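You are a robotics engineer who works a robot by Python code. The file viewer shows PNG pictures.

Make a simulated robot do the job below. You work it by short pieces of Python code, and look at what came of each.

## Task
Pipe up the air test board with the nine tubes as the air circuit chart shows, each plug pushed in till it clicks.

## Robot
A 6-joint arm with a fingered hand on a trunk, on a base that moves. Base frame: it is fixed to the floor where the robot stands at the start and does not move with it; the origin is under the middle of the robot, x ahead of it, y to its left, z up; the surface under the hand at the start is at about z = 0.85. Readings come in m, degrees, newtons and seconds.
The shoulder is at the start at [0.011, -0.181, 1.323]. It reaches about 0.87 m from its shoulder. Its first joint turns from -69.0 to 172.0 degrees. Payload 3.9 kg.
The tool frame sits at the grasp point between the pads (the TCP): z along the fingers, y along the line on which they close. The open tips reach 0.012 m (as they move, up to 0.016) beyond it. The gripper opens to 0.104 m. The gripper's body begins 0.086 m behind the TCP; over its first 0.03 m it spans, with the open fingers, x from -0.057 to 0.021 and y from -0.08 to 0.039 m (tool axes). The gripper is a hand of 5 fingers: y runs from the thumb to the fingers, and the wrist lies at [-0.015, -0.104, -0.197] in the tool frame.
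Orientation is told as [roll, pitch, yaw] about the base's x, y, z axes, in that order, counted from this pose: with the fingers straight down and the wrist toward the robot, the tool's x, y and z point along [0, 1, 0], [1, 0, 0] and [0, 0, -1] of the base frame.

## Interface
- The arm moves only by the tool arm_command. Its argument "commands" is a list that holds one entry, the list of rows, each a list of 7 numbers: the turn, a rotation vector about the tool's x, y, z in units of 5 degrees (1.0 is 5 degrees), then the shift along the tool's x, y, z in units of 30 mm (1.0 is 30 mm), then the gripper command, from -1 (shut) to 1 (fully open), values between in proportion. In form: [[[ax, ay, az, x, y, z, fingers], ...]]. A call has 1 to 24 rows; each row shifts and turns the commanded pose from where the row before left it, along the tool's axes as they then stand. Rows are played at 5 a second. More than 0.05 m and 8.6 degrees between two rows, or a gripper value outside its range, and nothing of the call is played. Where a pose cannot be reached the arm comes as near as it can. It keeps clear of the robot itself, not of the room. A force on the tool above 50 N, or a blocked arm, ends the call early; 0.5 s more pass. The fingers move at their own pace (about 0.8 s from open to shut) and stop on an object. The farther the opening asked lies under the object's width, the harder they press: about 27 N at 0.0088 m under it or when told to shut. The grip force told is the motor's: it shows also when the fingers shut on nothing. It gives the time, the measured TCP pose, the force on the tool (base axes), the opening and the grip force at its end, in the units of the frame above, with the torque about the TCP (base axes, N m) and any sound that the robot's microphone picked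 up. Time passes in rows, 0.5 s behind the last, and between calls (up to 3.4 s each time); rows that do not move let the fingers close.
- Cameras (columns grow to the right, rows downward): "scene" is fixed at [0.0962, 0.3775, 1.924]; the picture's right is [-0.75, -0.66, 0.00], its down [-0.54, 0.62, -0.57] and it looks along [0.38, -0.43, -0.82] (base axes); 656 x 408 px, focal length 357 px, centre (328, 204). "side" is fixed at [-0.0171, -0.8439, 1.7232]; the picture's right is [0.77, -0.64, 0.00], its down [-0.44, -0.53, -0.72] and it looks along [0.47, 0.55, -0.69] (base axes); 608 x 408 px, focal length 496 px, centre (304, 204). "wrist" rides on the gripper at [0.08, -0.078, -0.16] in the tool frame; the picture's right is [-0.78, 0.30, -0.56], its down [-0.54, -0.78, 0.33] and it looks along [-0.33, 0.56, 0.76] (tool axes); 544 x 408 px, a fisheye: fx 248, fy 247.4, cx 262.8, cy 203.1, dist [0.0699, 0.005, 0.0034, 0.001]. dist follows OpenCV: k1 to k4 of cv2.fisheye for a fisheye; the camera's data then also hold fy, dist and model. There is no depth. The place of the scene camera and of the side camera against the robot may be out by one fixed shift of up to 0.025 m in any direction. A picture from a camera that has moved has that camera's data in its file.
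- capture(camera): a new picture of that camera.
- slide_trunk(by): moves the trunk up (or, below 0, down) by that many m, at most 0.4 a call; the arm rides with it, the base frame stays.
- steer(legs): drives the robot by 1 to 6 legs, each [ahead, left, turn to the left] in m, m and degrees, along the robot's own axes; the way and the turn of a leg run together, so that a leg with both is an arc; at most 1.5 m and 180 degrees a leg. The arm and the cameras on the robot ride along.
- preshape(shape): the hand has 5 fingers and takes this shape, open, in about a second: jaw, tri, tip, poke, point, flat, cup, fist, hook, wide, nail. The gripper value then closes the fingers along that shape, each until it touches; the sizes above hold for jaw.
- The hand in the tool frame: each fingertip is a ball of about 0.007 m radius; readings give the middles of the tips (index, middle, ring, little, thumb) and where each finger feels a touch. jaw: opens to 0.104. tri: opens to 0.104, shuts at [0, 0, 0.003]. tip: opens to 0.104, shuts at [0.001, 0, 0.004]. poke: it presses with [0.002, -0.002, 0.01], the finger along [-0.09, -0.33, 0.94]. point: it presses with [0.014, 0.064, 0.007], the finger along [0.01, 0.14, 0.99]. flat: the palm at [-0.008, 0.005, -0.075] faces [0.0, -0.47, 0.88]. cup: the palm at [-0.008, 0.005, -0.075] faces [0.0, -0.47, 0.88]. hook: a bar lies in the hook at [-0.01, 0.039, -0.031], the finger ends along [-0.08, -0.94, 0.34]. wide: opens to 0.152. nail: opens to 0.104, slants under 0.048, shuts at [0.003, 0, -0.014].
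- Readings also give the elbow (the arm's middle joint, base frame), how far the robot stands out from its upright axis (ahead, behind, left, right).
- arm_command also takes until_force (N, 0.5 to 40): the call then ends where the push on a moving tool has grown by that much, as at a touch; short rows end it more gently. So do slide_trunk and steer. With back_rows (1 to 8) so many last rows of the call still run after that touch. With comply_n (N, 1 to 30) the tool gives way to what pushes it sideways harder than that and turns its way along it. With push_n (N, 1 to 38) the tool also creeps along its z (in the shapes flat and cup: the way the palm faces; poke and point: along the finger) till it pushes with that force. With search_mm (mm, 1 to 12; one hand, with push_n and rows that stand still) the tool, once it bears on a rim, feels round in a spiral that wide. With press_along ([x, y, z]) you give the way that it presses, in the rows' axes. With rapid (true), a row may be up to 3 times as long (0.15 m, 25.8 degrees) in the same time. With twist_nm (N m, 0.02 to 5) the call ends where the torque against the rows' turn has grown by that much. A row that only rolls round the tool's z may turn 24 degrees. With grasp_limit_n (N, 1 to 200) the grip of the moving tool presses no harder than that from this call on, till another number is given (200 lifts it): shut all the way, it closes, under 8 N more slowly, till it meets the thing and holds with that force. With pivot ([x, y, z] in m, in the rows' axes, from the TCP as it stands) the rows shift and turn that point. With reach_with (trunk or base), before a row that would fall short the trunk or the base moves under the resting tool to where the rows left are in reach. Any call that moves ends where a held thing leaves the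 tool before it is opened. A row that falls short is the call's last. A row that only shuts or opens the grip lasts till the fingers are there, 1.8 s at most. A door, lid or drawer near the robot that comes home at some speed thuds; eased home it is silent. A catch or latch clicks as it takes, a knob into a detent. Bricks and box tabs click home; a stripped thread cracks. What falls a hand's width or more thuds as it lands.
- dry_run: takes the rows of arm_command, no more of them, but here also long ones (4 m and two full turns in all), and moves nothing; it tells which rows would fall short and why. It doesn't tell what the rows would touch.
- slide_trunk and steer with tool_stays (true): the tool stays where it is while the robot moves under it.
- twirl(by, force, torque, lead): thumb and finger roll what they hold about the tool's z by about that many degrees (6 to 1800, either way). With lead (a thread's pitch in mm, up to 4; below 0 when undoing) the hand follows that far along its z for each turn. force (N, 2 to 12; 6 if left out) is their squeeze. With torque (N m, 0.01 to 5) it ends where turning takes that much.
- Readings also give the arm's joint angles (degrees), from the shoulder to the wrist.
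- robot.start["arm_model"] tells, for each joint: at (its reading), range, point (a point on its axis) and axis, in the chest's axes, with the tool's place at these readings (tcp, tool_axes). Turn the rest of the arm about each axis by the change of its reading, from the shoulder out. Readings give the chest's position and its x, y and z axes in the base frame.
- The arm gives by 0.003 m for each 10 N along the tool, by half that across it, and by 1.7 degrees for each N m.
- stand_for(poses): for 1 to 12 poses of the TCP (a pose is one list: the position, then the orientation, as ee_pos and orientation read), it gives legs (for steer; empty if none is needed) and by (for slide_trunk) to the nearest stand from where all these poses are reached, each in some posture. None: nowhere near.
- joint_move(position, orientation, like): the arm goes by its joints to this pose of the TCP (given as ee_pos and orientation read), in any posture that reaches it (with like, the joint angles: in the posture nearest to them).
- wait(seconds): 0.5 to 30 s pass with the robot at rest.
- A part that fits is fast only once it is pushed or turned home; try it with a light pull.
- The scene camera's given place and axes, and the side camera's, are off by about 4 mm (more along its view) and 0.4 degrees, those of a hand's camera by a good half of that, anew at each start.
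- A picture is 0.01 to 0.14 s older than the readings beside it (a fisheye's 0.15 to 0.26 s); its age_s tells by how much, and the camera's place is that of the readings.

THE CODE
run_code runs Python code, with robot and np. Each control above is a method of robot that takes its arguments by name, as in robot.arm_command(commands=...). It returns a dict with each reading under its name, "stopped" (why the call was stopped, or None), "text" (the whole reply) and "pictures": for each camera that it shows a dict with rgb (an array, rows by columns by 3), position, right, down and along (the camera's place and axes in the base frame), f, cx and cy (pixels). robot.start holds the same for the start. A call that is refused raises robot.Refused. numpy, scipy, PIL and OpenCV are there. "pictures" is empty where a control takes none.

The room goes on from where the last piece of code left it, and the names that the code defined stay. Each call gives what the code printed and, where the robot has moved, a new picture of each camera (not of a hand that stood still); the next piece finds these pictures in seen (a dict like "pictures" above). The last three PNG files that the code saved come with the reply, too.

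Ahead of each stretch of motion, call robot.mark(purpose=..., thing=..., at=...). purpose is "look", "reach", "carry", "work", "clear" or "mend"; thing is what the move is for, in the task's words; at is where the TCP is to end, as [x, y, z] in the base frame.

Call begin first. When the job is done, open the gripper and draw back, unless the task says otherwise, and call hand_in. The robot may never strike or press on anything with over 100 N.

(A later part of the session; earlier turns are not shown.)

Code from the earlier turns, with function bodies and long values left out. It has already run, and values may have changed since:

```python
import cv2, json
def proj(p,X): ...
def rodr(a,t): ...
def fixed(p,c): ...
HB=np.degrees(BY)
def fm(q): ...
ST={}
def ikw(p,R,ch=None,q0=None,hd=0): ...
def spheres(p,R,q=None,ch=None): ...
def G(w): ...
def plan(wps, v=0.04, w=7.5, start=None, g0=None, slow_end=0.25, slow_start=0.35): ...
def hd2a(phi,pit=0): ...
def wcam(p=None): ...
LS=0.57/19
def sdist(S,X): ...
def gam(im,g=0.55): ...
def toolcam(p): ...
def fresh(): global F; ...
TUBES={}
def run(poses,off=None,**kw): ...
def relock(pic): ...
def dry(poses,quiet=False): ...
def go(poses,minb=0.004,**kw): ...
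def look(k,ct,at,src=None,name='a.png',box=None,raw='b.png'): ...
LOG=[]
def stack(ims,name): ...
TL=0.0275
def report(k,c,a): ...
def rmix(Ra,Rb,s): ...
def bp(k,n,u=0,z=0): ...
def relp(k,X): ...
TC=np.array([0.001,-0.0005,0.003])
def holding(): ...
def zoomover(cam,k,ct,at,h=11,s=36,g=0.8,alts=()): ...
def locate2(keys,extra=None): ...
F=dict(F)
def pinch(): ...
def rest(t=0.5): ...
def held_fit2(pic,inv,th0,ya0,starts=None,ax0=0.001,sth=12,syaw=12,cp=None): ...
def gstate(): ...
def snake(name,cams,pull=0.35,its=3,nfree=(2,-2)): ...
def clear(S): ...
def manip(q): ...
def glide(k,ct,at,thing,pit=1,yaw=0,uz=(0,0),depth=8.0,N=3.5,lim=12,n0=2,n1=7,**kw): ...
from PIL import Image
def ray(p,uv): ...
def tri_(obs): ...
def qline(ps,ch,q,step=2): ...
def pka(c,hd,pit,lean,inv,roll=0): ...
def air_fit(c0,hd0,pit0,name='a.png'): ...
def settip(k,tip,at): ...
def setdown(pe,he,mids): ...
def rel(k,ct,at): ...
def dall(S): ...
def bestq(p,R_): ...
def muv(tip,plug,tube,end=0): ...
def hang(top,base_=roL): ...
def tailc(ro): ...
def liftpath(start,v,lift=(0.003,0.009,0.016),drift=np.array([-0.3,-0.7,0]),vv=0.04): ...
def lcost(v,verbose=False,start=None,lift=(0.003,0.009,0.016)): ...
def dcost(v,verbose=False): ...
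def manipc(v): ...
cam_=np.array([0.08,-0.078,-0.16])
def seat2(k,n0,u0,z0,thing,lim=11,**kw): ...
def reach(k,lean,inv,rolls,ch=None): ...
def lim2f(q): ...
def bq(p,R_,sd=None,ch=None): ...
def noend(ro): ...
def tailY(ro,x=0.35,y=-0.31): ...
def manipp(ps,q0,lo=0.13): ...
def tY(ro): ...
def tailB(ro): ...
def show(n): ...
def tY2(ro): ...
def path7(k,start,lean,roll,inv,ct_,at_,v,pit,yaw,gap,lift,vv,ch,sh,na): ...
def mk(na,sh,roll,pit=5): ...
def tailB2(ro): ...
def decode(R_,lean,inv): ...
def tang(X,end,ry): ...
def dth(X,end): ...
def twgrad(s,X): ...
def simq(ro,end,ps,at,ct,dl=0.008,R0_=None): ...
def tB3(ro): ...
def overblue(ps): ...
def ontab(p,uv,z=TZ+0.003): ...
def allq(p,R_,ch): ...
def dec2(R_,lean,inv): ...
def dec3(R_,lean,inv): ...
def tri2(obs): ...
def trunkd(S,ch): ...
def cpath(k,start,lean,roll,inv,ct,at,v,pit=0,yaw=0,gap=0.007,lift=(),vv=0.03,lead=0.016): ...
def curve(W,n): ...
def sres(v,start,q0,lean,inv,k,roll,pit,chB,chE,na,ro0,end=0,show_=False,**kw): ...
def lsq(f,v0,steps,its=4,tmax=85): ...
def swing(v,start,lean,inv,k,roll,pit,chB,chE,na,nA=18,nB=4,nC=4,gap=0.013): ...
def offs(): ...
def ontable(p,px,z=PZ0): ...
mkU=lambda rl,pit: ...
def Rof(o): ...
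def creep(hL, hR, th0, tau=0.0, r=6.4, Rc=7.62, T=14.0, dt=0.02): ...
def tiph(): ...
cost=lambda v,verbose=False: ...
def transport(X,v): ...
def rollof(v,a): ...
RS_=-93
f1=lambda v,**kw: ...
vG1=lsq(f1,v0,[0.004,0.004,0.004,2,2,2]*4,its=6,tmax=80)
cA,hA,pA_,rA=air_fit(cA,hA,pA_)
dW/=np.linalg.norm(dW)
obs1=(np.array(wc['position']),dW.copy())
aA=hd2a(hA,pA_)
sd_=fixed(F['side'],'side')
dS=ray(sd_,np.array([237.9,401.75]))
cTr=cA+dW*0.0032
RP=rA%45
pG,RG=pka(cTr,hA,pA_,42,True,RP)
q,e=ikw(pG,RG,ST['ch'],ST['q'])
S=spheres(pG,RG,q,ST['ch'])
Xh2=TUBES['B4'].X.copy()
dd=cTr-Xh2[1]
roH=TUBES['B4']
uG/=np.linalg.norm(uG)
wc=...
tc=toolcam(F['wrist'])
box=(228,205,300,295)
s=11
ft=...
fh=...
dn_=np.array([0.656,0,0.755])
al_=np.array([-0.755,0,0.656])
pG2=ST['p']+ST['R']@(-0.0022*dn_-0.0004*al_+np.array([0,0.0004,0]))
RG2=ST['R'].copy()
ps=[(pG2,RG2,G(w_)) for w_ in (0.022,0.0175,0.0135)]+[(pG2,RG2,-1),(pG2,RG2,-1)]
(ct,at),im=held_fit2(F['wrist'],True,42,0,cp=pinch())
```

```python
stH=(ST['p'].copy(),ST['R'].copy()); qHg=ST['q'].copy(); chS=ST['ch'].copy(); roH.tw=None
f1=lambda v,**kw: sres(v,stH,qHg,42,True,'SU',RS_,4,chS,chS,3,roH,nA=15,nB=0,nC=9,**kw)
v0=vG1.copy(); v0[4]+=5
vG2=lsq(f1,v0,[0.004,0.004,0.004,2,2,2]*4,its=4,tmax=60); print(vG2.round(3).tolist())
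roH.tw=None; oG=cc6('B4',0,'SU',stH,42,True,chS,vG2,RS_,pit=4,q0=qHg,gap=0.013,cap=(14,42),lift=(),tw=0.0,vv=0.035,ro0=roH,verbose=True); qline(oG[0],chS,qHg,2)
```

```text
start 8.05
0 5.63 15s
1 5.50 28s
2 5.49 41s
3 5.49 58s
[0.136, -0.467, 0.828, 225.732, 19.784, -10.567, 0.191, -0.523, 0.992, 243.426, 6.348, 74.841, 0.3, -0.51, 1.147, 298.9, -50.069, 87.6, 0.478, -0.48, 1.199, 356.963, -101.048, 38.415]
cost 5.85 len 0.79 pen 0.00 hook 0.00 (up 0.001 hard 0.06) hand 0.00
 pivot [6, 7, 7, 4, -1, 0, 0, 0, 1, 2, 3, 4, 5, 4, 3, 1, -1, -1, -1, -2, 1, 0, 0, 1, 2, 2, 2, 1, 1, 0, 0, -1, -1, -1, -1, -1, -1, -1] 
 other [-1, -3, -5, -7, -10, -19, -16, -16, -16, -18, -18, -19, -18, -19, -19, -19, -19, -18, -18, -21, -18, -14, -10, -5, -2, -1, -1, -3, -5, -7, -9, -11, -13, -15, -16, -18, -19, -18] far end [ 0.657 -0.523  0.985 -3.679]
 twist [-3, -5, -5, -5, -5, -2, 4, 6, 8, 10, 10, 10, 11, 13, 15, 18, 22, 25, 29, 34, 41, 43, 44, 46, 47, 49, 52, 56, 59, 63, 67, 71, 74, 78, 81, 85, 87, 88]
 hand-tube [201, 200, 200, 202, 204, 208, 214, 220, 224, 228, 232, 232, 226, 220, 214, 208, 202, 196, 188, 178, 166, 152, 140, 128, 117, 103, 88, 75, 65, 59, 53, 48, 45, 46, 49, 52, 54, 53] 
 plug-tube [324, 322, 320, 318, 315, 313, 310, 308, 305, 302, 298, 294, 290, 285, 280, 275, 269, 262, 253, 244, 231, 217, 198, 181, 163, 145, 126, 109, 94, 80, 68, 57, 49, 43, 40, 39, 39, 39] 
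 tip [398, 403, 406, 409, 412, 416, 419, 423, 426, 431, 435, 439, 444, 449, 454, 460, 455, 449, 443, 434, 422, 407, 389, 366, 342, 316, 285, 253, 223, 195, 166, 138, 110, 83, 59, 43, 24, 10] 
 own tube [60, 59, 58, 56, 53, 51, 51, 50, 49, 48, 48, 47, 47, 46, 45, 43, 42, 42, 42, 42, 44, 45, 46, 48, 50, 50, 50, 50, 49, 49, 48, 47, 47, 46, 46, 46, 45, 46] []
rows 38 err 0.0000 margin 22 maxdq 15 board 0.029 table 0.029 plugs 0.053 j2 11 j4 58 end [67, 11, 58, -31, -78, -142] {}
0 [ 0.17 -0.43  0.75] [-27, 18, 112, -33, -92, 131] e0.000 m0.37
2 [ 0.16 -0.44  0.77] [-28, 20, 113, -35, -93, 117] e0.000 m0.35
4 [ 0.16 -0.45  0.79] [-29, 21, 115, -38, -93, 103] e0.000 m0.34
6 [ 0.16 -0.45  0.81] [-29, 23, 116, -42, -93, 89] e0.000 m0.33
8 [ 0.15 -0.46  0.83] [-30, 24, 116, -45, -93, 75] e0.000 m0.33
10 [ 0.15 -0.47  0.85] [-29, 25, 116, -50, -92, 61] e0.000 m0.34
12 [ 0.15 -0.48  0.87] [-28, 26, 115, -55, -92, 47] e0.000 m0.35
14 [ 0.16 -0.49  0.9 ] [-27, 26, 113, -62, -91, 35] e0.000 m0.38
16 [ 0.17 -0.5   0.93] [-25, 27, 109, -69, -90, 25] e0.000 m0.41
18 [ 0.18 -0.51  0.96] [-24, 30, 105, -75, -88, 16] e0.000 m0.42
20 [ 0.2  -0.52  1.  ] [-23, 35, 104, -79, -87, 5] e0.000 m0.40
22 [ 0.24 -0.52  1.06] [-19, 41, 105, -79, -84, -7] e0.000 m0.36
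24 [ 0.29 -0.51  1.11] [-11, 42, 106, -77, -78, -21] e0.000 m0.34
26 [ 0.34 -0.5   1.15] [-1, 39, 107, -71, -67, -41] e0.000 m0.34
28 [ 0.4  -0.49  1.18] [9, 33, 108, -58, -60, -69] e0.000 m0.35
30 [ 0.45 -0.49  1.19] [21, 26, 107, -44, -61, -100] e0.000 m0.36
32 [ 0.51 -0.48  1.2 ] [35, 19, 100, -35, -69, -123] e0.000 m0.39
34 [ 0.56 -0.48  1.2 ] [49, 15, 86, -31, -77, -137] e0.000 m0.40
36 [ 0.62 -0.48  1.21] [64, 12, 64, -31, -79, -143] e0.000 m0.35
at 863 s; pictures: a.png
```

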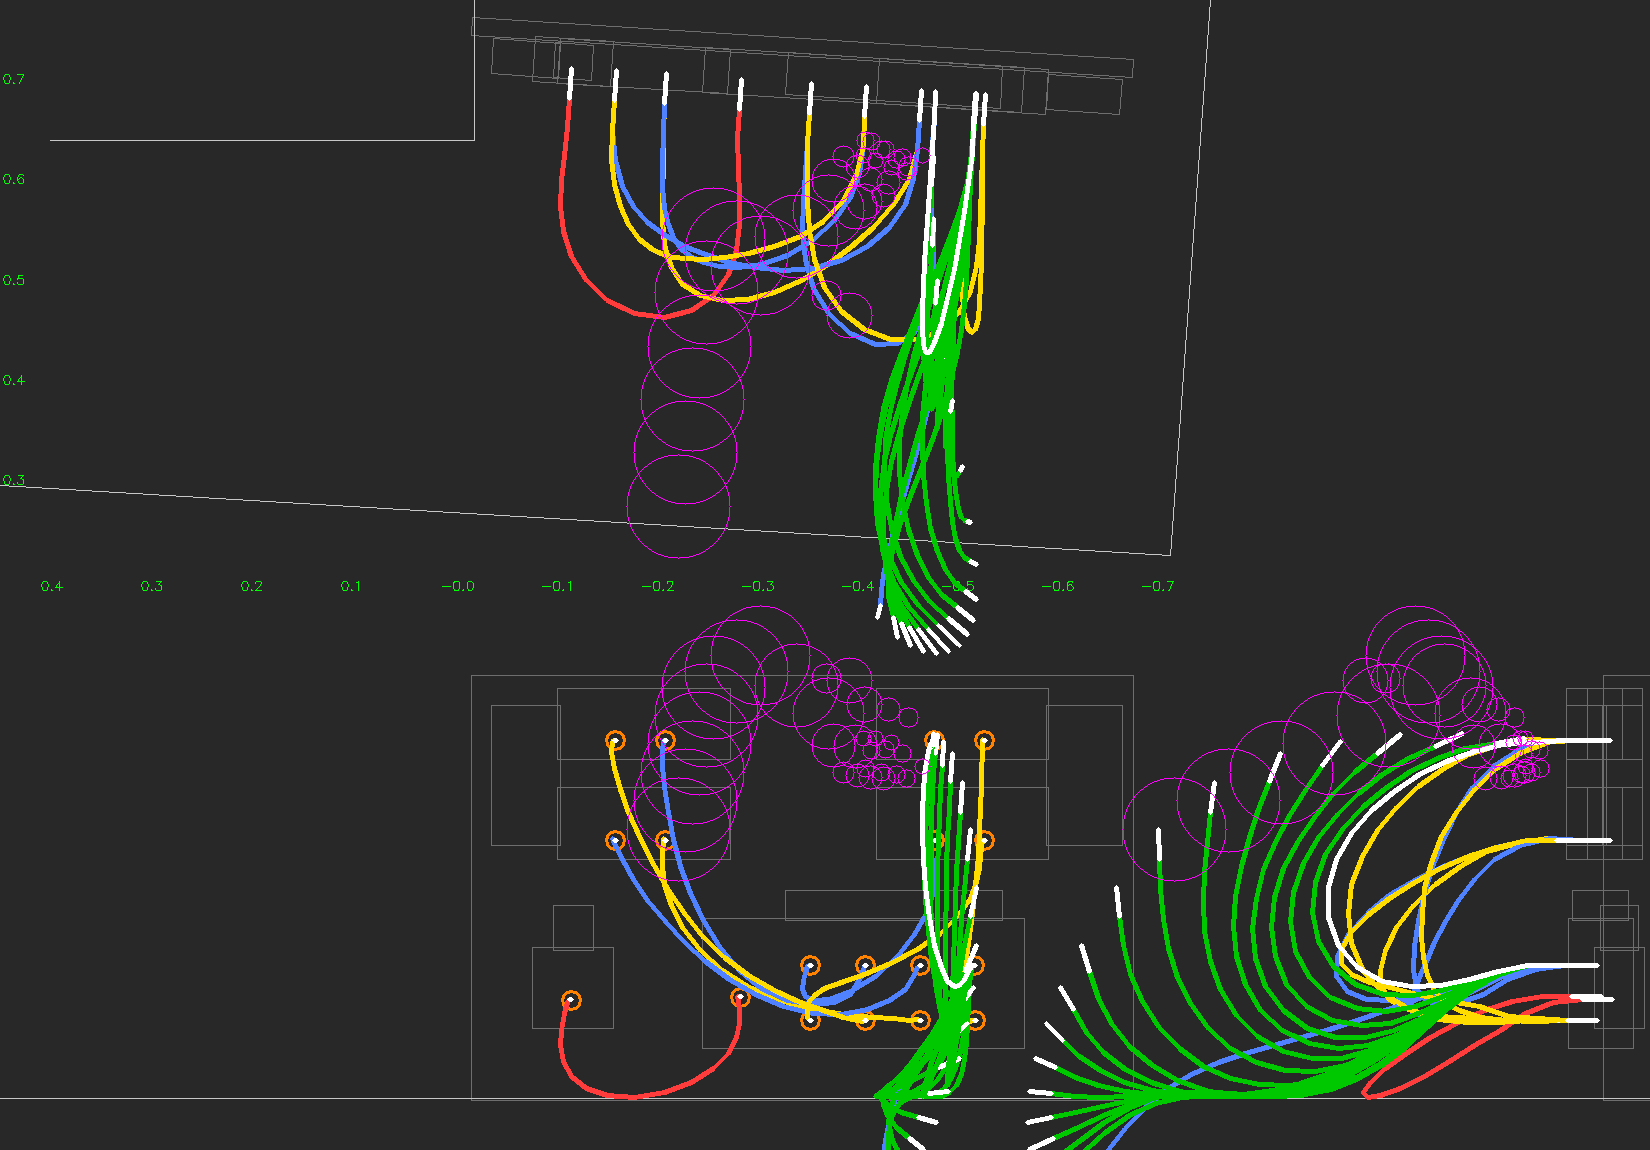

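```python
sc_,sd_=fixed(F['scene'],'scene'),fixed(F['side'],'side')
TUBES['Y4'].X=snake('Y4',[sc_,sd_]); print(TUBES['Y4'].X[8:18].round(3).tolist(),roH.X[10:18].round(3).tolist())
roH.tw=None; oG=cc6('B4',0,'SU',stH,42,True,chS,vG2,RS_,pit=4,q0=qHg,gap=0.013,cap=(14,42),lift=(),tw=0.0,vv=0.035,ro0=roH,verbose=True); ps=oG[0]
q=ST['q'].copy(); mt=[]
for p,R_,g in ps: q,e=ikw(p,R_,ST['ch'],q); S=spheres(p,R_,q,ST['ch']); mt.append((trunkd(S,ST['ch']).min(),manip(q)))
okd=dry(ps,True); print(np.min(mt,0),okd,oG[1].up,oG[1].hard)
if okd and np.min(mt,0)[0]>0.025 and oG[1].hard<0.3 and oG[1].up<0.04:
    robot.mark(purpose='carry',thing='blue tube plug to SIDE FINGERS UP',at=ps[-1][0].tolist())
    r=go(ps,grasp_limit_n=11); gstate(); print(offs())
    if r and holding():
        rest(); fresh(); gstate(); print(offs()); locate2(['SU','SD','A4'])
        (ct,at),im=held_fit2(F['wrist'],True,42,0,cp=pinch()); stack([im],'b.png'); report('SU',ct,at); look('SU',ct,at,F)
```

```text
Y4 max shift 16 mm
[[0.477, -0.519, 1.12], [0.462, -0.515, 1.095], [0.452, -0.511, 1.067], [0.449, -0.506, 1.037], [0.453, -0.502, 1.008], [0.465, -0.499, 0.981], [0.484, -0.499, 0.958], [0.51, -0.502, 0.941], [0.538, -0.506, 0.932], [0.567, -0.511, 0.928]] [[0.373, -0.478, 0.905], [0.401, -0.486, 0.913], [0.429, -0.493, 0.921], [0.457, -0.499, 0.93], [0.485, -0.504, 0.94], [0.513, -0.509, 0.95], [0.541, -0.512, 0.96], [0.569, -0.516, 0.97]]
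cost 5.88 len 0.79 pen 0.00 hook 0.04 (up 0.009 hard 0.05) hand 0.00
 pivot [7, 9, 9, -1, -1, 0, 0, 1, 1, 2, 3, 4, 5, 4, 3, 1, -1, -1, -1, 1, 1, 0, 0, 1, 2, 2, 2, 1, 1, 0, 0, -1, -1, -1, -1, -1, -1, 0] 
 other [2, -2, -5, -15, -16, -17, -17, -17, -17, -18, -18, -18, -18, -19, -19, -18, -18, -18, -18, -19, -18, -14, -10, -5, -2, -1, -1, -3, -5, -7, -9, -11, -13, -15, -16, -18, -19, -19] far end [ 0.657 -0.523  0.985 -3.676]
 twist [-2, -3, -3, -5, -4, 0, 4, 7, 9, 11, 12, 13, 14, 16, 17, 20, 23, 27, 31, 37, 41, 44, 45, 47, 48, 50, 53, 57, 60, 64, 67, 71, 75, 78, 82, 85, 87, 88]
 hand-tube [201, 200, 200, 202, 204, 208, 214, 220, 224, 228, 232, 232, 226, 220, 214, 208, 202, 196, 188, 178, 166, 152, 140, 128, 114, 97, 82, 69, 58, 51, 47, 41, 40, 42, 46, 51, 54, 53] 
 plug-tube [324, 322, 320, 318, 315, 313, 310, 308, 305, 302, 298, 294, 290, 285, 280, 275, 269, 262, 253, 244, 231, 217, 200, 182, 163, 144, 124, 106, 91, 76, 64, 54, 46, 41, 39, 39, 39, 39] 
 tip [398, 403, 406, 409, 412, 416, 419, 423, 426, 431, 435, 439, 444, 449, 454, 460, 455, 449, 443, 434, 422, 407, 389, 366, 342, 316, 285, 253, 223, 195, 166, 138, 110, 83, 59, 43, 24, 10] 
 own tube [61, 60, 59, 54, 52, 51, 50, 50, 49, 48, 48, 47, 47, 46, 45, 43, 42, 42, 42, 43, 44, 45, 46, 48, 50, 50, 51, 50, 49, 49, 48, 48, 47, 46, 46, 46, 46, 46] [('Y4', 13, [-0.01, -0.02, -0.01])]
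rows 38 err 0.0000 margin 22 maxdq 15 board 0.029 table 0.029 plugs 0.053 j2 11 j4 58 end [67, 11, 58, -31, -78, -142] {}
[0.0368 0.3157] True 0.009417654396001935 0.053335633675646525
rows 38 ikerr 0.0000 limit margin 22 maxdq 15 board 0.029 table 0.029 min j4 58 min|j6| 60 end [67, 11, 58, -31, -78, -142]
t 867.8 p [0.1826, -0.5071, 0.9591] o [-98.8, -9.2, -23.6] F [0.0, -1.5, -0.5] w 0.0132 11.1 q [-24, 29, 106, -77, -88, 14] | touch: [[0.0011, 0.0081, 0.0025], -, -, -, [0.0008, -0.0066, 0.0028]] / joints allow a turn about the tool's z of: [70.0, -70.0] / stops so far: 1, the hardest at 84 N
t 872.0 p [0.6315, -0.4736, 1.2055] o [-171.8, 84.9, -43.3] F [0.0, -0.2, 0.0] w 0.0133 11.4 q [66, 11, 60, -32, -79, -143] | touch: [[0.0011, 0.008, 0.0031], -, -, -, [0.0012, -0.0073, 0.0036]] / joints allow a turn about the tool's z of: [100.0, -90.0] / stops so far: 1, the hardest at 84 N
   off goal mm [ 0.   5.6 -1.6] deg [-0.3  0.1  0.3]
t 872.0 w 13.3 g 11.4 tips 24.2 [ 1.3 12.6  2.9] [  0.7 -11.6   2.1] [[0.0011, 0.008, 0.0031], -, -, -, [0.0012, -0.0073, 0.0036]]
[0.2 0.8]
t 872.5 w 13.3 g 11.2 tips 24.2 [ 1.3 12.6  2.9] [  0.7 -11.6   2.1] [[0.0003, 0.008, 0.0031], -, -, -, [0.0017, -0.0078, 0.003]]
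[0.  0.6]
hand [ 0.6329 -0.4731  1.206 ] shift [ 0.4  1.  -0.3] ['SD']
held [ 1.5  1.4  1.3 42.  -0.3 40.5] cost 0.190 [(1.0, 42.0, -0.2), (1.0, 42.0, -0.5), (1.0, 41.9, -0.9), (1.01, 42.1, 0.4)]
tip (n,u,z) mm [-13.7   6.8  -3.6] pitch 4.2 yaw 0.3
at 872 s; pictures: scene, wrist, side, b.png, a.png
```

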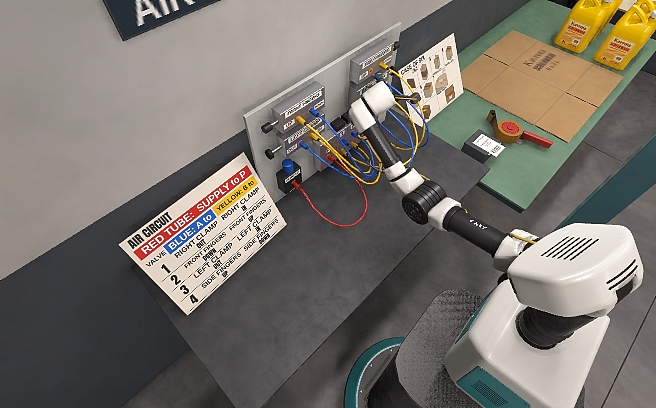

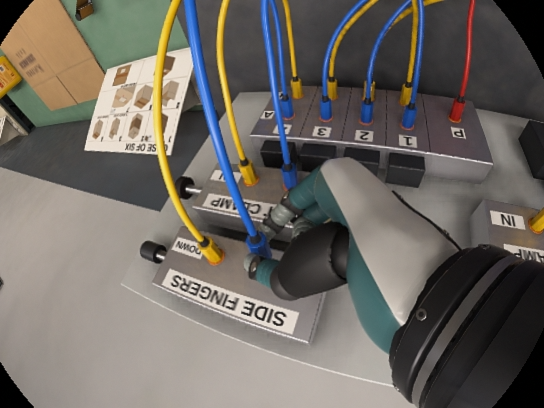

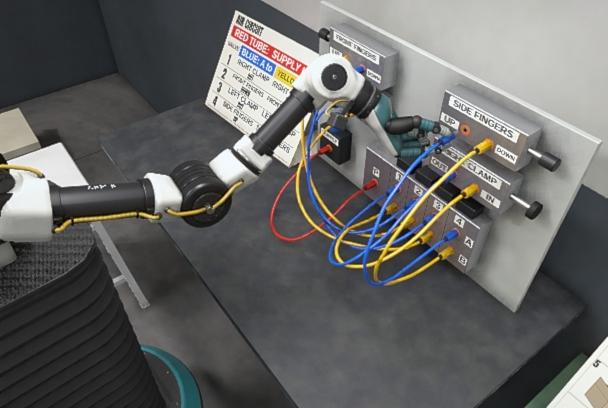

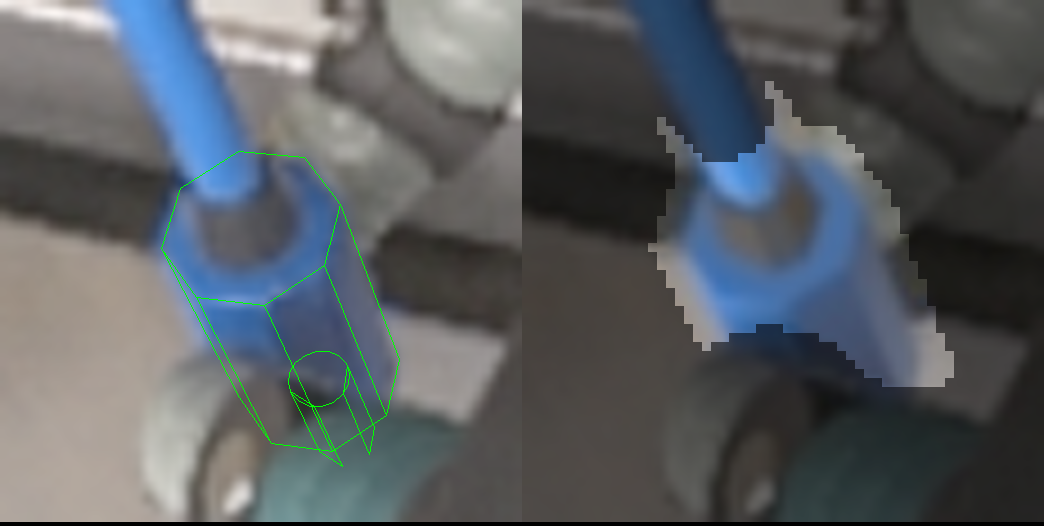

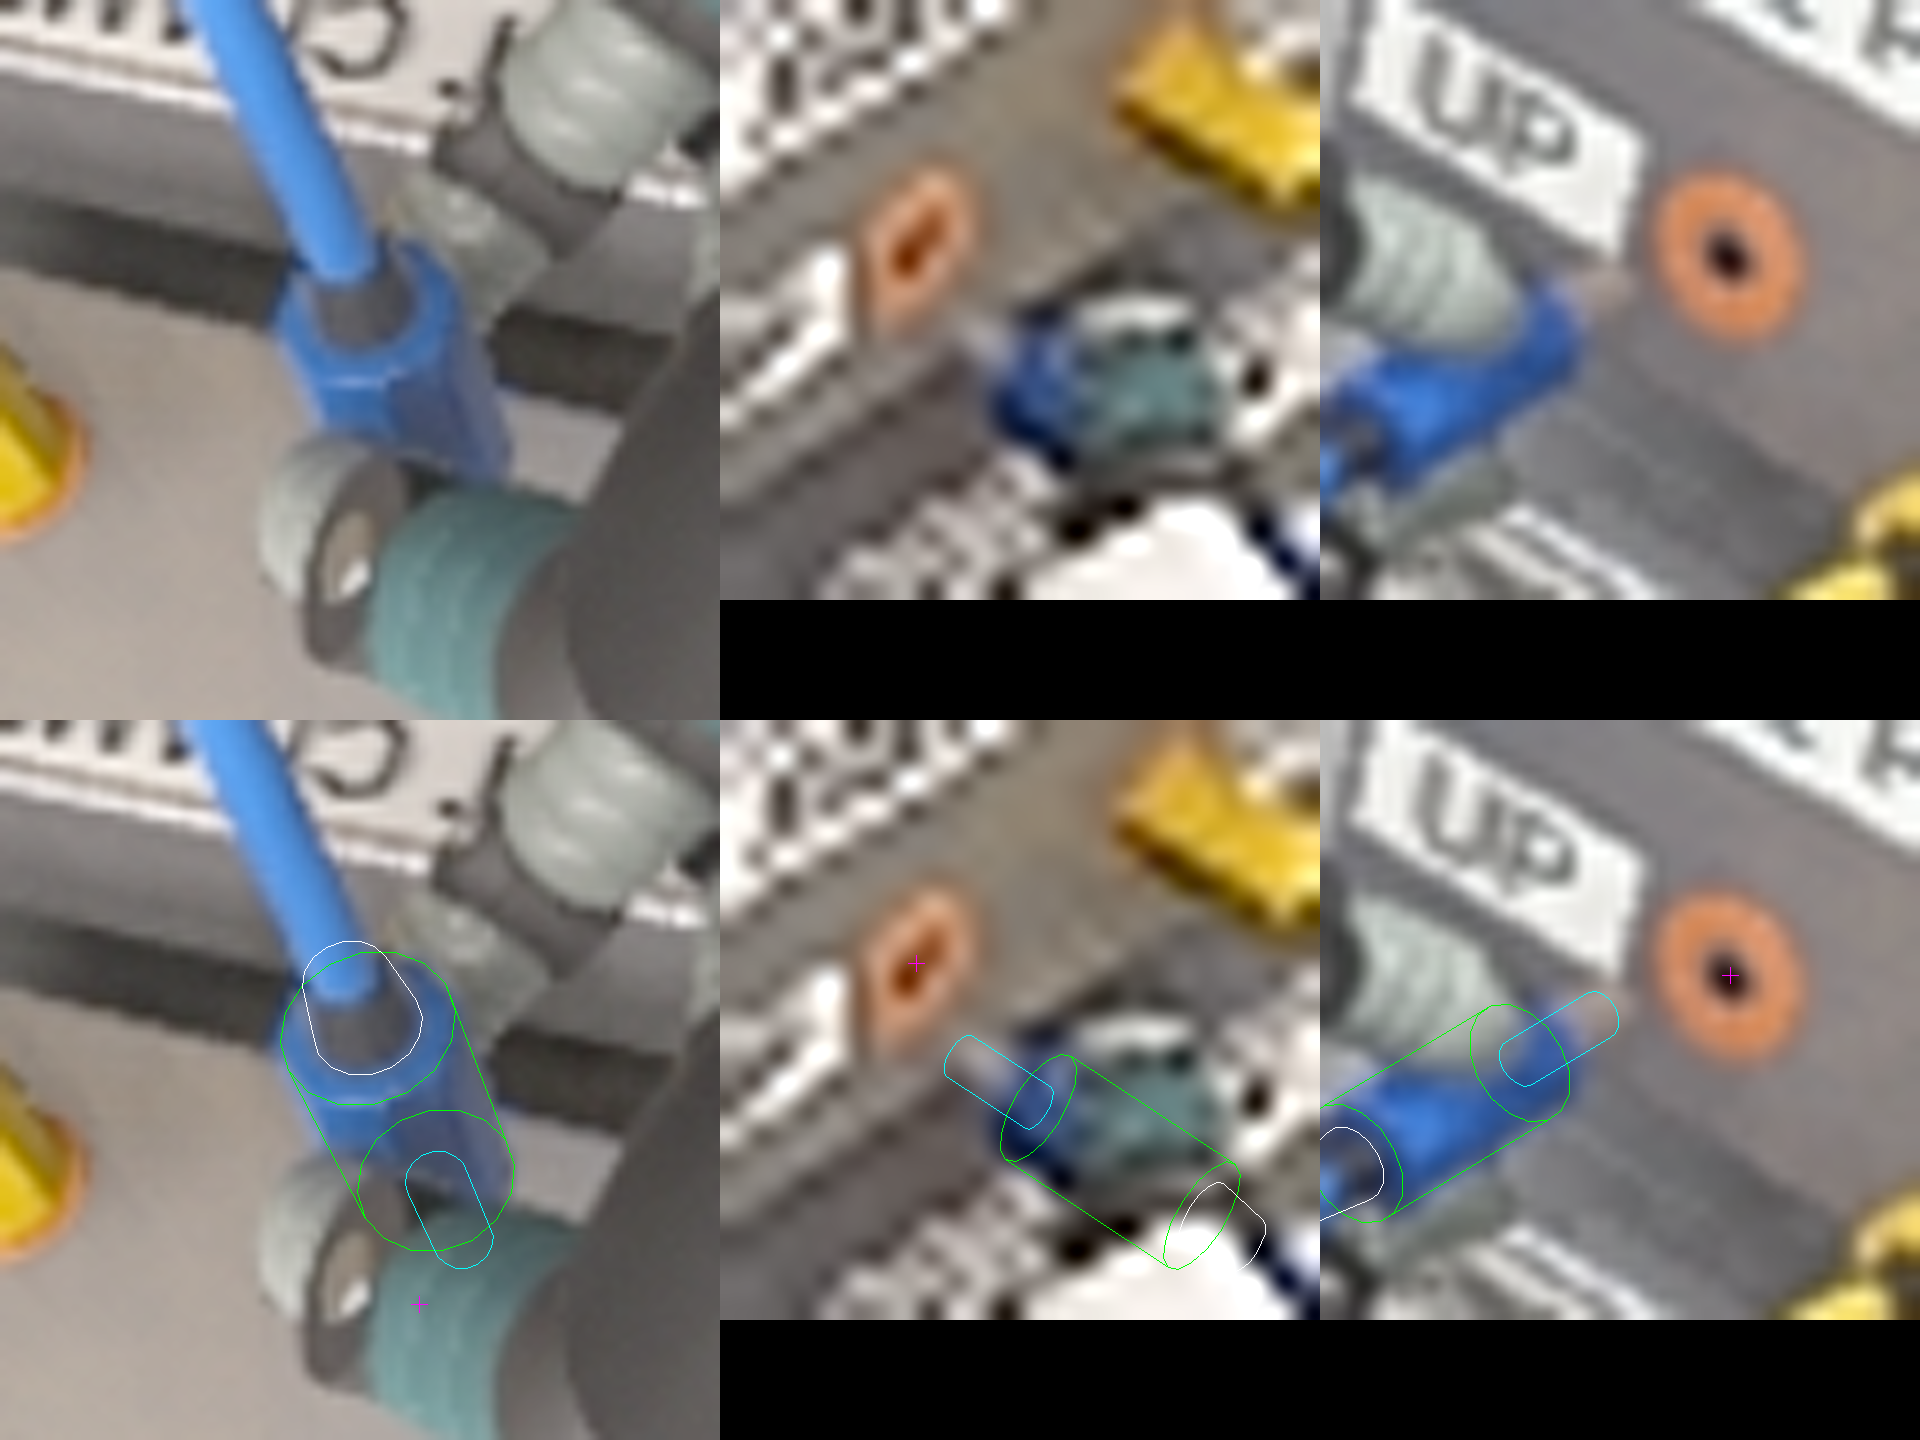

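```python
rv=(ct-cam_)/np.linalg.norm(ct-cam_); c4=ct+rv*0.0028; report('SU',c4,at); print(c4*1000)
A_=zoomover('side','SU',c4,at,h=20,s=22,g=0.9); B_=zoomover('scene','SU',c4,at,h=11,s=40,g=0.9)
Image.fromarray(A_).save('a.png'); Image.fromarray(B_).save('b.png')
for cam,s in (('side',22),('scene',40)):
    pc=fixed(F[cam],cam); P0_=proj(pc,bp('SU',-12,6,-4))[0]; print(cam,[((proj(pc,bp('SU',-12+a,6+b,-4+c))[0]-P0_)*s).round(1) for a,b,c in ((1,0,0),(0,1,0),(0,0,1))])
```

```text
tip (n,u,z) mm [-11.3   5.8  -4.5] pitch 4.2 yaw 0.3
[0.4269 2.5501 3.5788]
side [array([ 8.4, -4.4]), array([-9.8, -5.9]), array([  2.7, -10.4])]
scene [array([-9.3, -5.3]), array([-8.1,  5.3]), array([  1.3, -10.7])]
at 872 s; pictures: a.png, b.png
```

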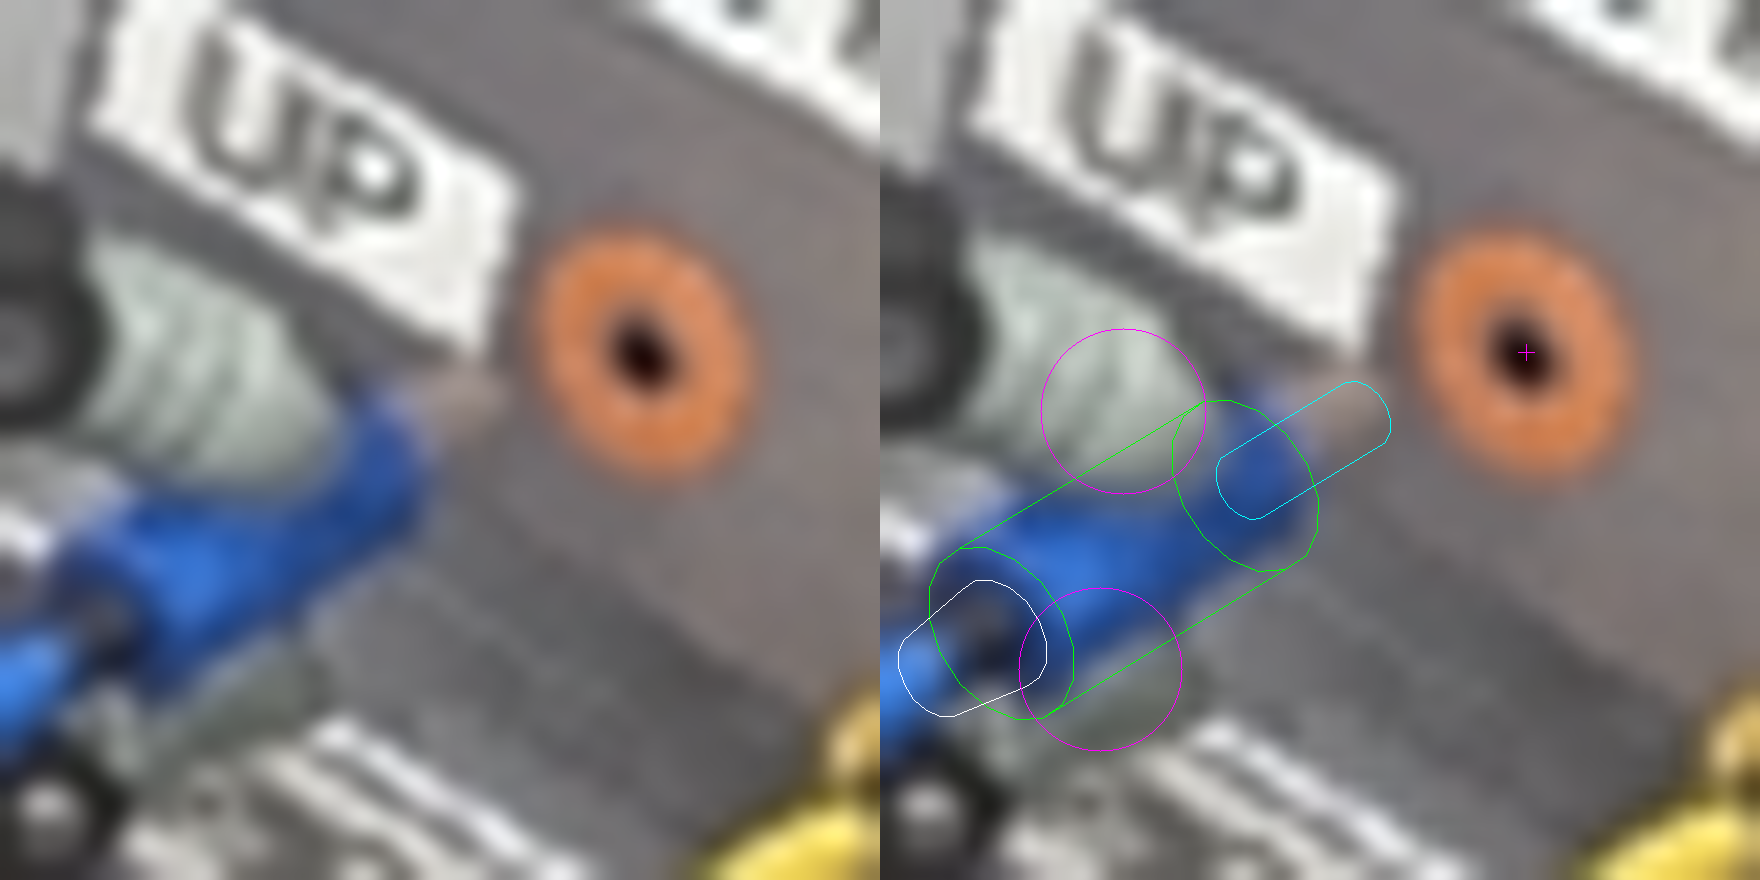

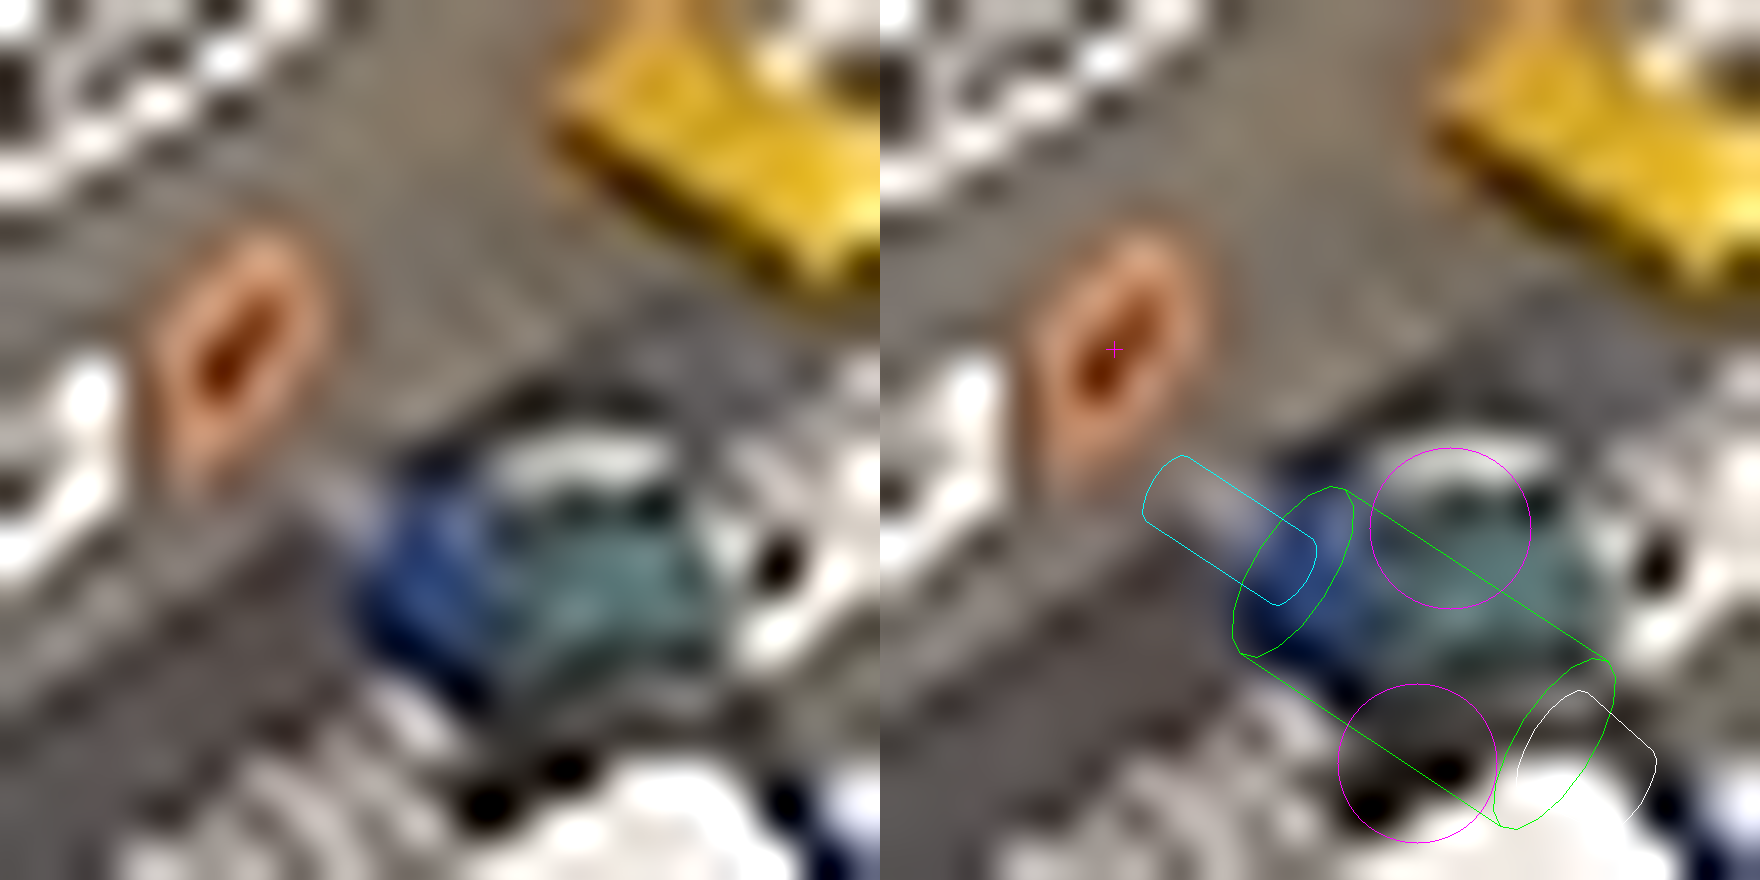

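```python
ct=settip('SU',(-11.6,6.3,-3.2),at); print((ct*1000).round(1))
pA,RA=ST['p'].copy(),ST['R'].copy(); tp_=ct+at*TL; aw=RA@at; b=hd2a(HB,1.5); ax=np.cross(aw,b); s_=np.linalg.norm(ax)
Rn=rodr(ax/s_,np.arctan2(s_,aw@b))@RA; d=relp('SU',pA+RA@tp_); ps=[]
for s in (0.35,0.75,1):
    R_=rmix(RA,Rn,s); ps.append((bp('SU',d[0]+(-3.8-d[0])*s,d[1]*(1-s),d[2]*(1-s))-R_@tp_,R_,-1))
robot.mark(purpose='work',thing='blue plug into SIDE FINGERS UP',at=ps[-1][0].tolist())
r=go(ps,until_force=3,grasp_limit_n=11); gstate(); print(offs())
rest(); fresh(); locate2(['SU','SD','A4']); report('SU',ct,at)
(c3,a3),im=held_fit2(F['wrist'],True,42,0,cp=pinch()); rv=(c3-cam_)/np.linalg.norm(c3-cam_); c4=c3+rv*0.0028; report('SU',c4,a3)
Image.fromarray(zoomover('side','SU',ct,at,h=20,s=22,g=0.9)).save('a.png'); Image.fromarray(zoomover('scene','SU',ct,at,h=11,s=40,g=0.9)).save('b.png')
```

```text
[0.3 1.2 3.1]
rows 3 ikerr 0.0000 limit margin 29 maxdq 3 board 0.021 table 0.221 min j4 53 min|j6| 78 end [71, 11, 53, -32, -78, -143]
t 874.3 p [0.6384, -0.482, 1.2122] o [162.7, 86.5, -69.0] F [-0.1, 0.6, -0.2] w 0.0133 11.0 q [70, 11, 54, -32, -79, -144] | touch: [[0.0003, 0.0077, 0.0031], -, -, -, [0.0007, -0.0064, 0.0027]] / joints allow a turn about the tool's z of: [110.0, -80.0] / stops so far: 1, the hardest at 84 N
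   off goal mm [-1.9 -2.3  1.6] deg [-0.  -0.3  0. ]
t 874.3 w 13.3 g 11.0 tips 23.6 [ 1.4 12.   4.3] [  0.7 -11.6   2.1] [[0.0003, 0.0077, 0.0031], -, -, -, [0.0007, -0.0064, 0.0027]]
[-0.5 -0.3]
hand [ 0.6394 -0.4811  1.2121] shift [ 0.5  1.1 -0.1] ['SD']
tip (n,u,z) mm [-4.6 -1.4  1.7] pitch 1.8 yaw -0.1
held [ 0.9  1.6  2.6 40.2 -3.6 41.7] cost 0.174 [(1.0, 40.7, -2.8), (1.0, 40.4, -3.2), (1.0, 40.0, -3.7), (1.01, 39.5, -4.4)]
tip (n,u,z) mm [-3.1 -1.5  1.8] pitch 4.9 yaw 2.0
at 875 s; pictures: scene, wrist, side, a.png, b.png
```

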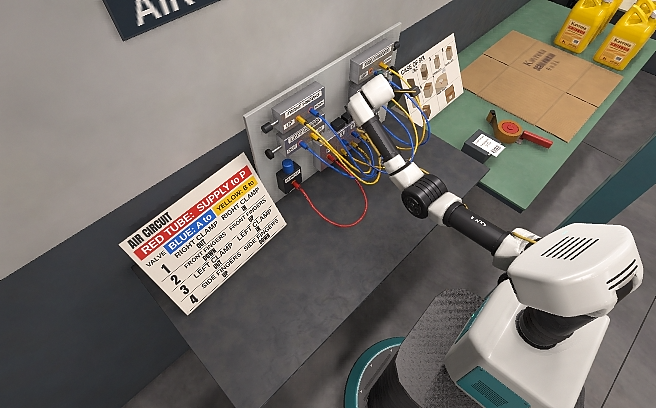

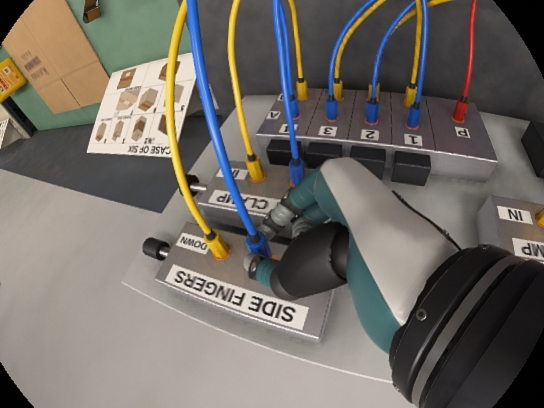

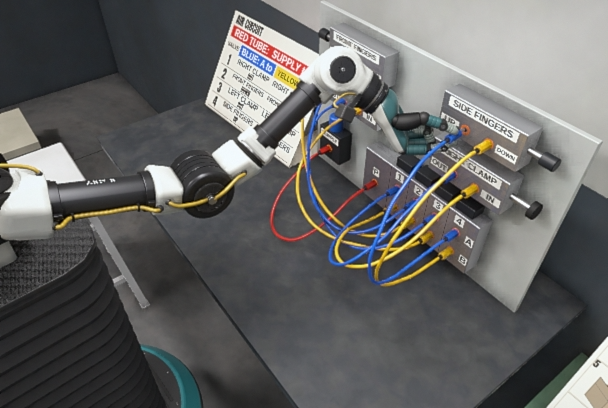

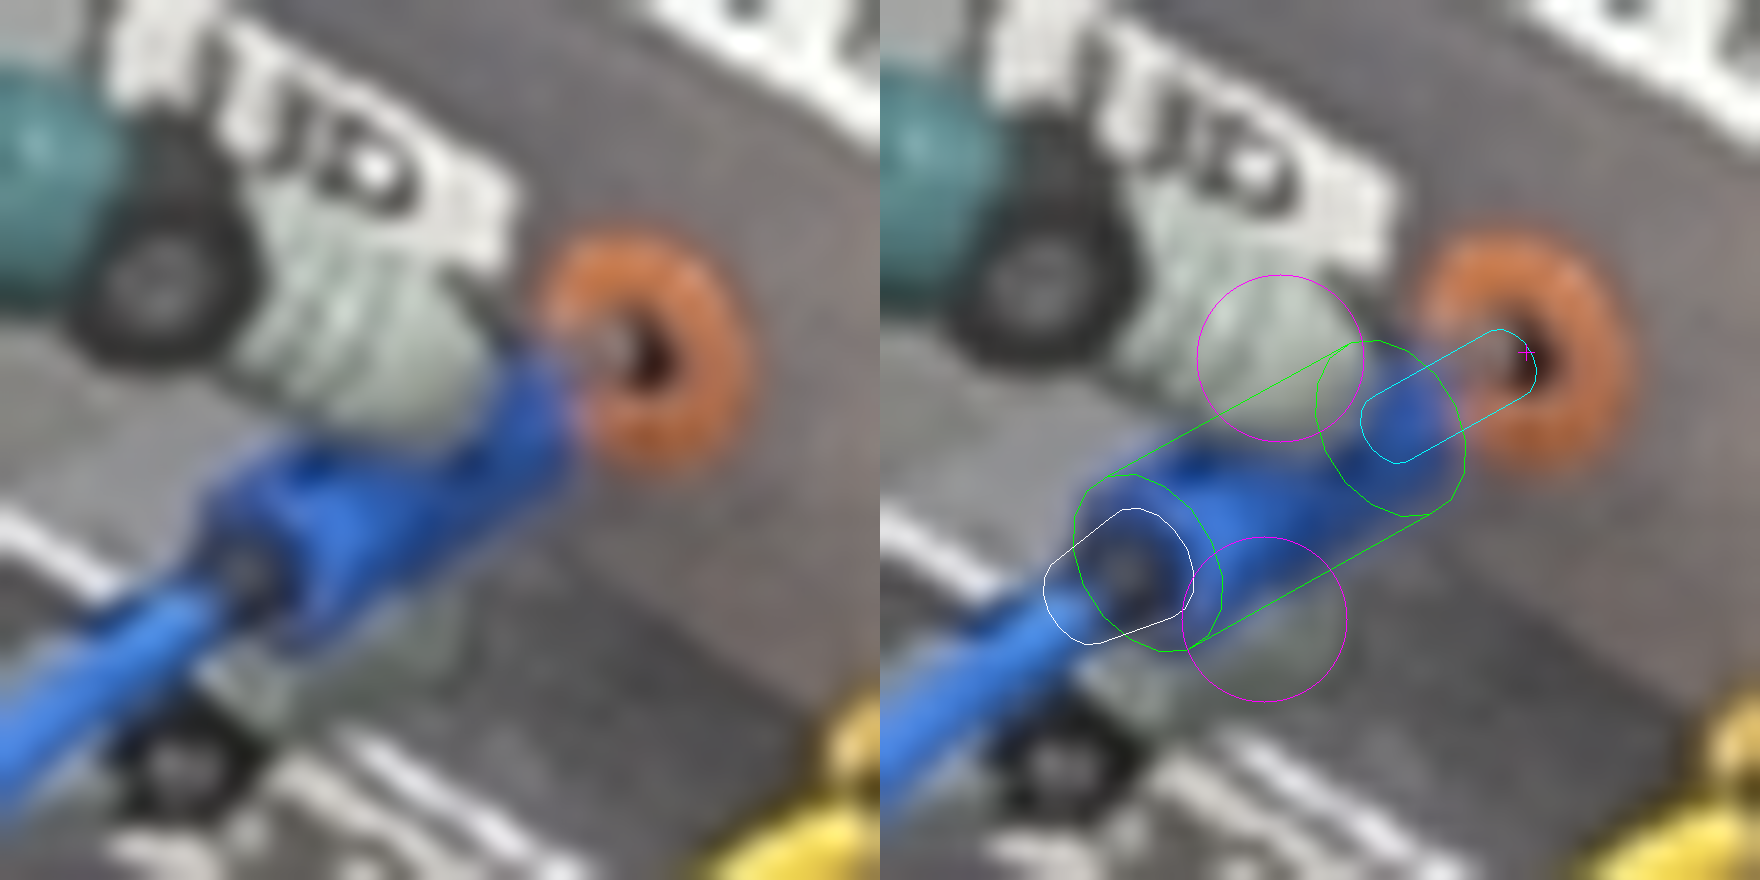

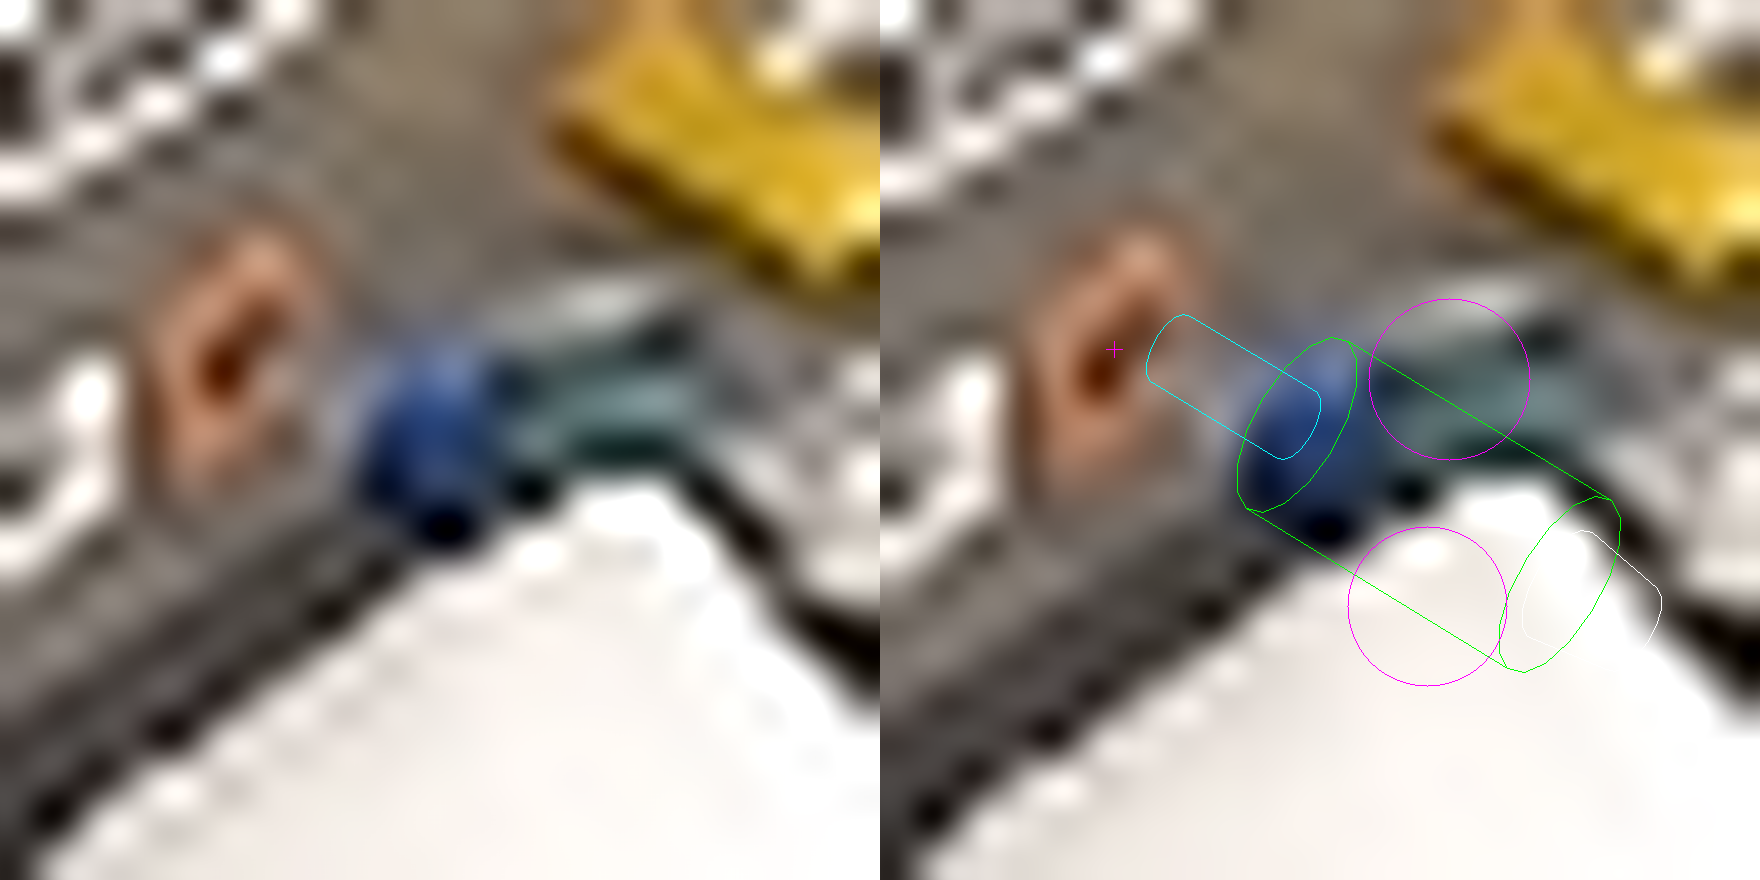

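```python
at=ST['R'].T@hd2a(HB+1.5,4.0); ct=settip('SU',(-4.4,-0.3,1.8),at)
r=glide('SU',ct,at,'blue plug into SIDE FINGERS UP',pit=2,depth=8,N=4,lim=11,n0=2,n1=7,uz=(0,-0.1)); gstate(); print(offs())
rest(); fresh(); print(ST['r']['wrist_force']); locate2(['SU','SD','A4']); report('SU',ct,at); print(relp('SU',ST['p']+ST['R']@pinch()))
(c3,a3),im=held_fit2(F['wrist'],True,41,0,cp=pinch()); rv=(c3-cam_)/np.linalg.norm(c3-cam_); c4=c3+rv*0.0022; report('SU',c4,a3); stack([im],'b.png')
Image.fromarray(zoomover('side','SU',c4,a3,h=20,s=22,g=0.9)).save('a.png')
```

```text
rows 9 ikerr 0.0000 limit margin 29 maxdq 3 board 0.008 table 0.242 min j4 44 min|j6| 76 end [75, 10, 44, -35, -76, -141]
t 878.5 p [0.6486, -0.4808, 1.21] o [125.3, 86.5, -108.1] F [-2.5, -0.4, -1.0] w 0.0132 11.0 q [74, 10, 46, -35, -77, -141] | touch: [[0.0003, 0.0089, 0.0035], -, -, -, [0.0016, -0.0072, 0.0033]] / joints allow a turn about the tool's z of: [110.0, -40.0] / stops so far: 1, the hardest at 84 N / stopped in row 9: the force on the tool changed by as much as was asked; the commanded pose now lies on the row's line, as far along as the tool got
   off goal mm [-3.3 -0.  -1.3] deg [-0.4  0.3 -0.2]
t 878.5 w 13.2 g 11.0 tips 23.6 [ 1.4 12.   4.3] [  0.7 -11.6   2.1] [[0.0003, 0.0089, 0.0035], -, -, -, [0.0016, -0.0072, 0.0033]]
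[-0.1  0.2]
[-1.2, -0.8, 0.7]
hand [ 0.6486 -0.4802  1.2113] shift [0. 0. 0.] []
tip (n,u,z) mm [ 4.6  0.4 -0.2] pitch 1.8 yaw -0.1
[-23.7  -0.5   1. ]
held [ 2.5  1.1  1.7 42.6 -2.  -4.6] cost 0.165 [(1.0, 42.1, -2.6), (1.0, 42.1, -2.3), (1.01, 43.4, -1.0), (1.23, 41.4, -3.0)]
tip (n,u,z) mm [ 3.6 -2.2 -0.2] pitch 1.3 yaw -2.1
at 879 s; pictures: scene, wrist, side, b.png, a.png
```

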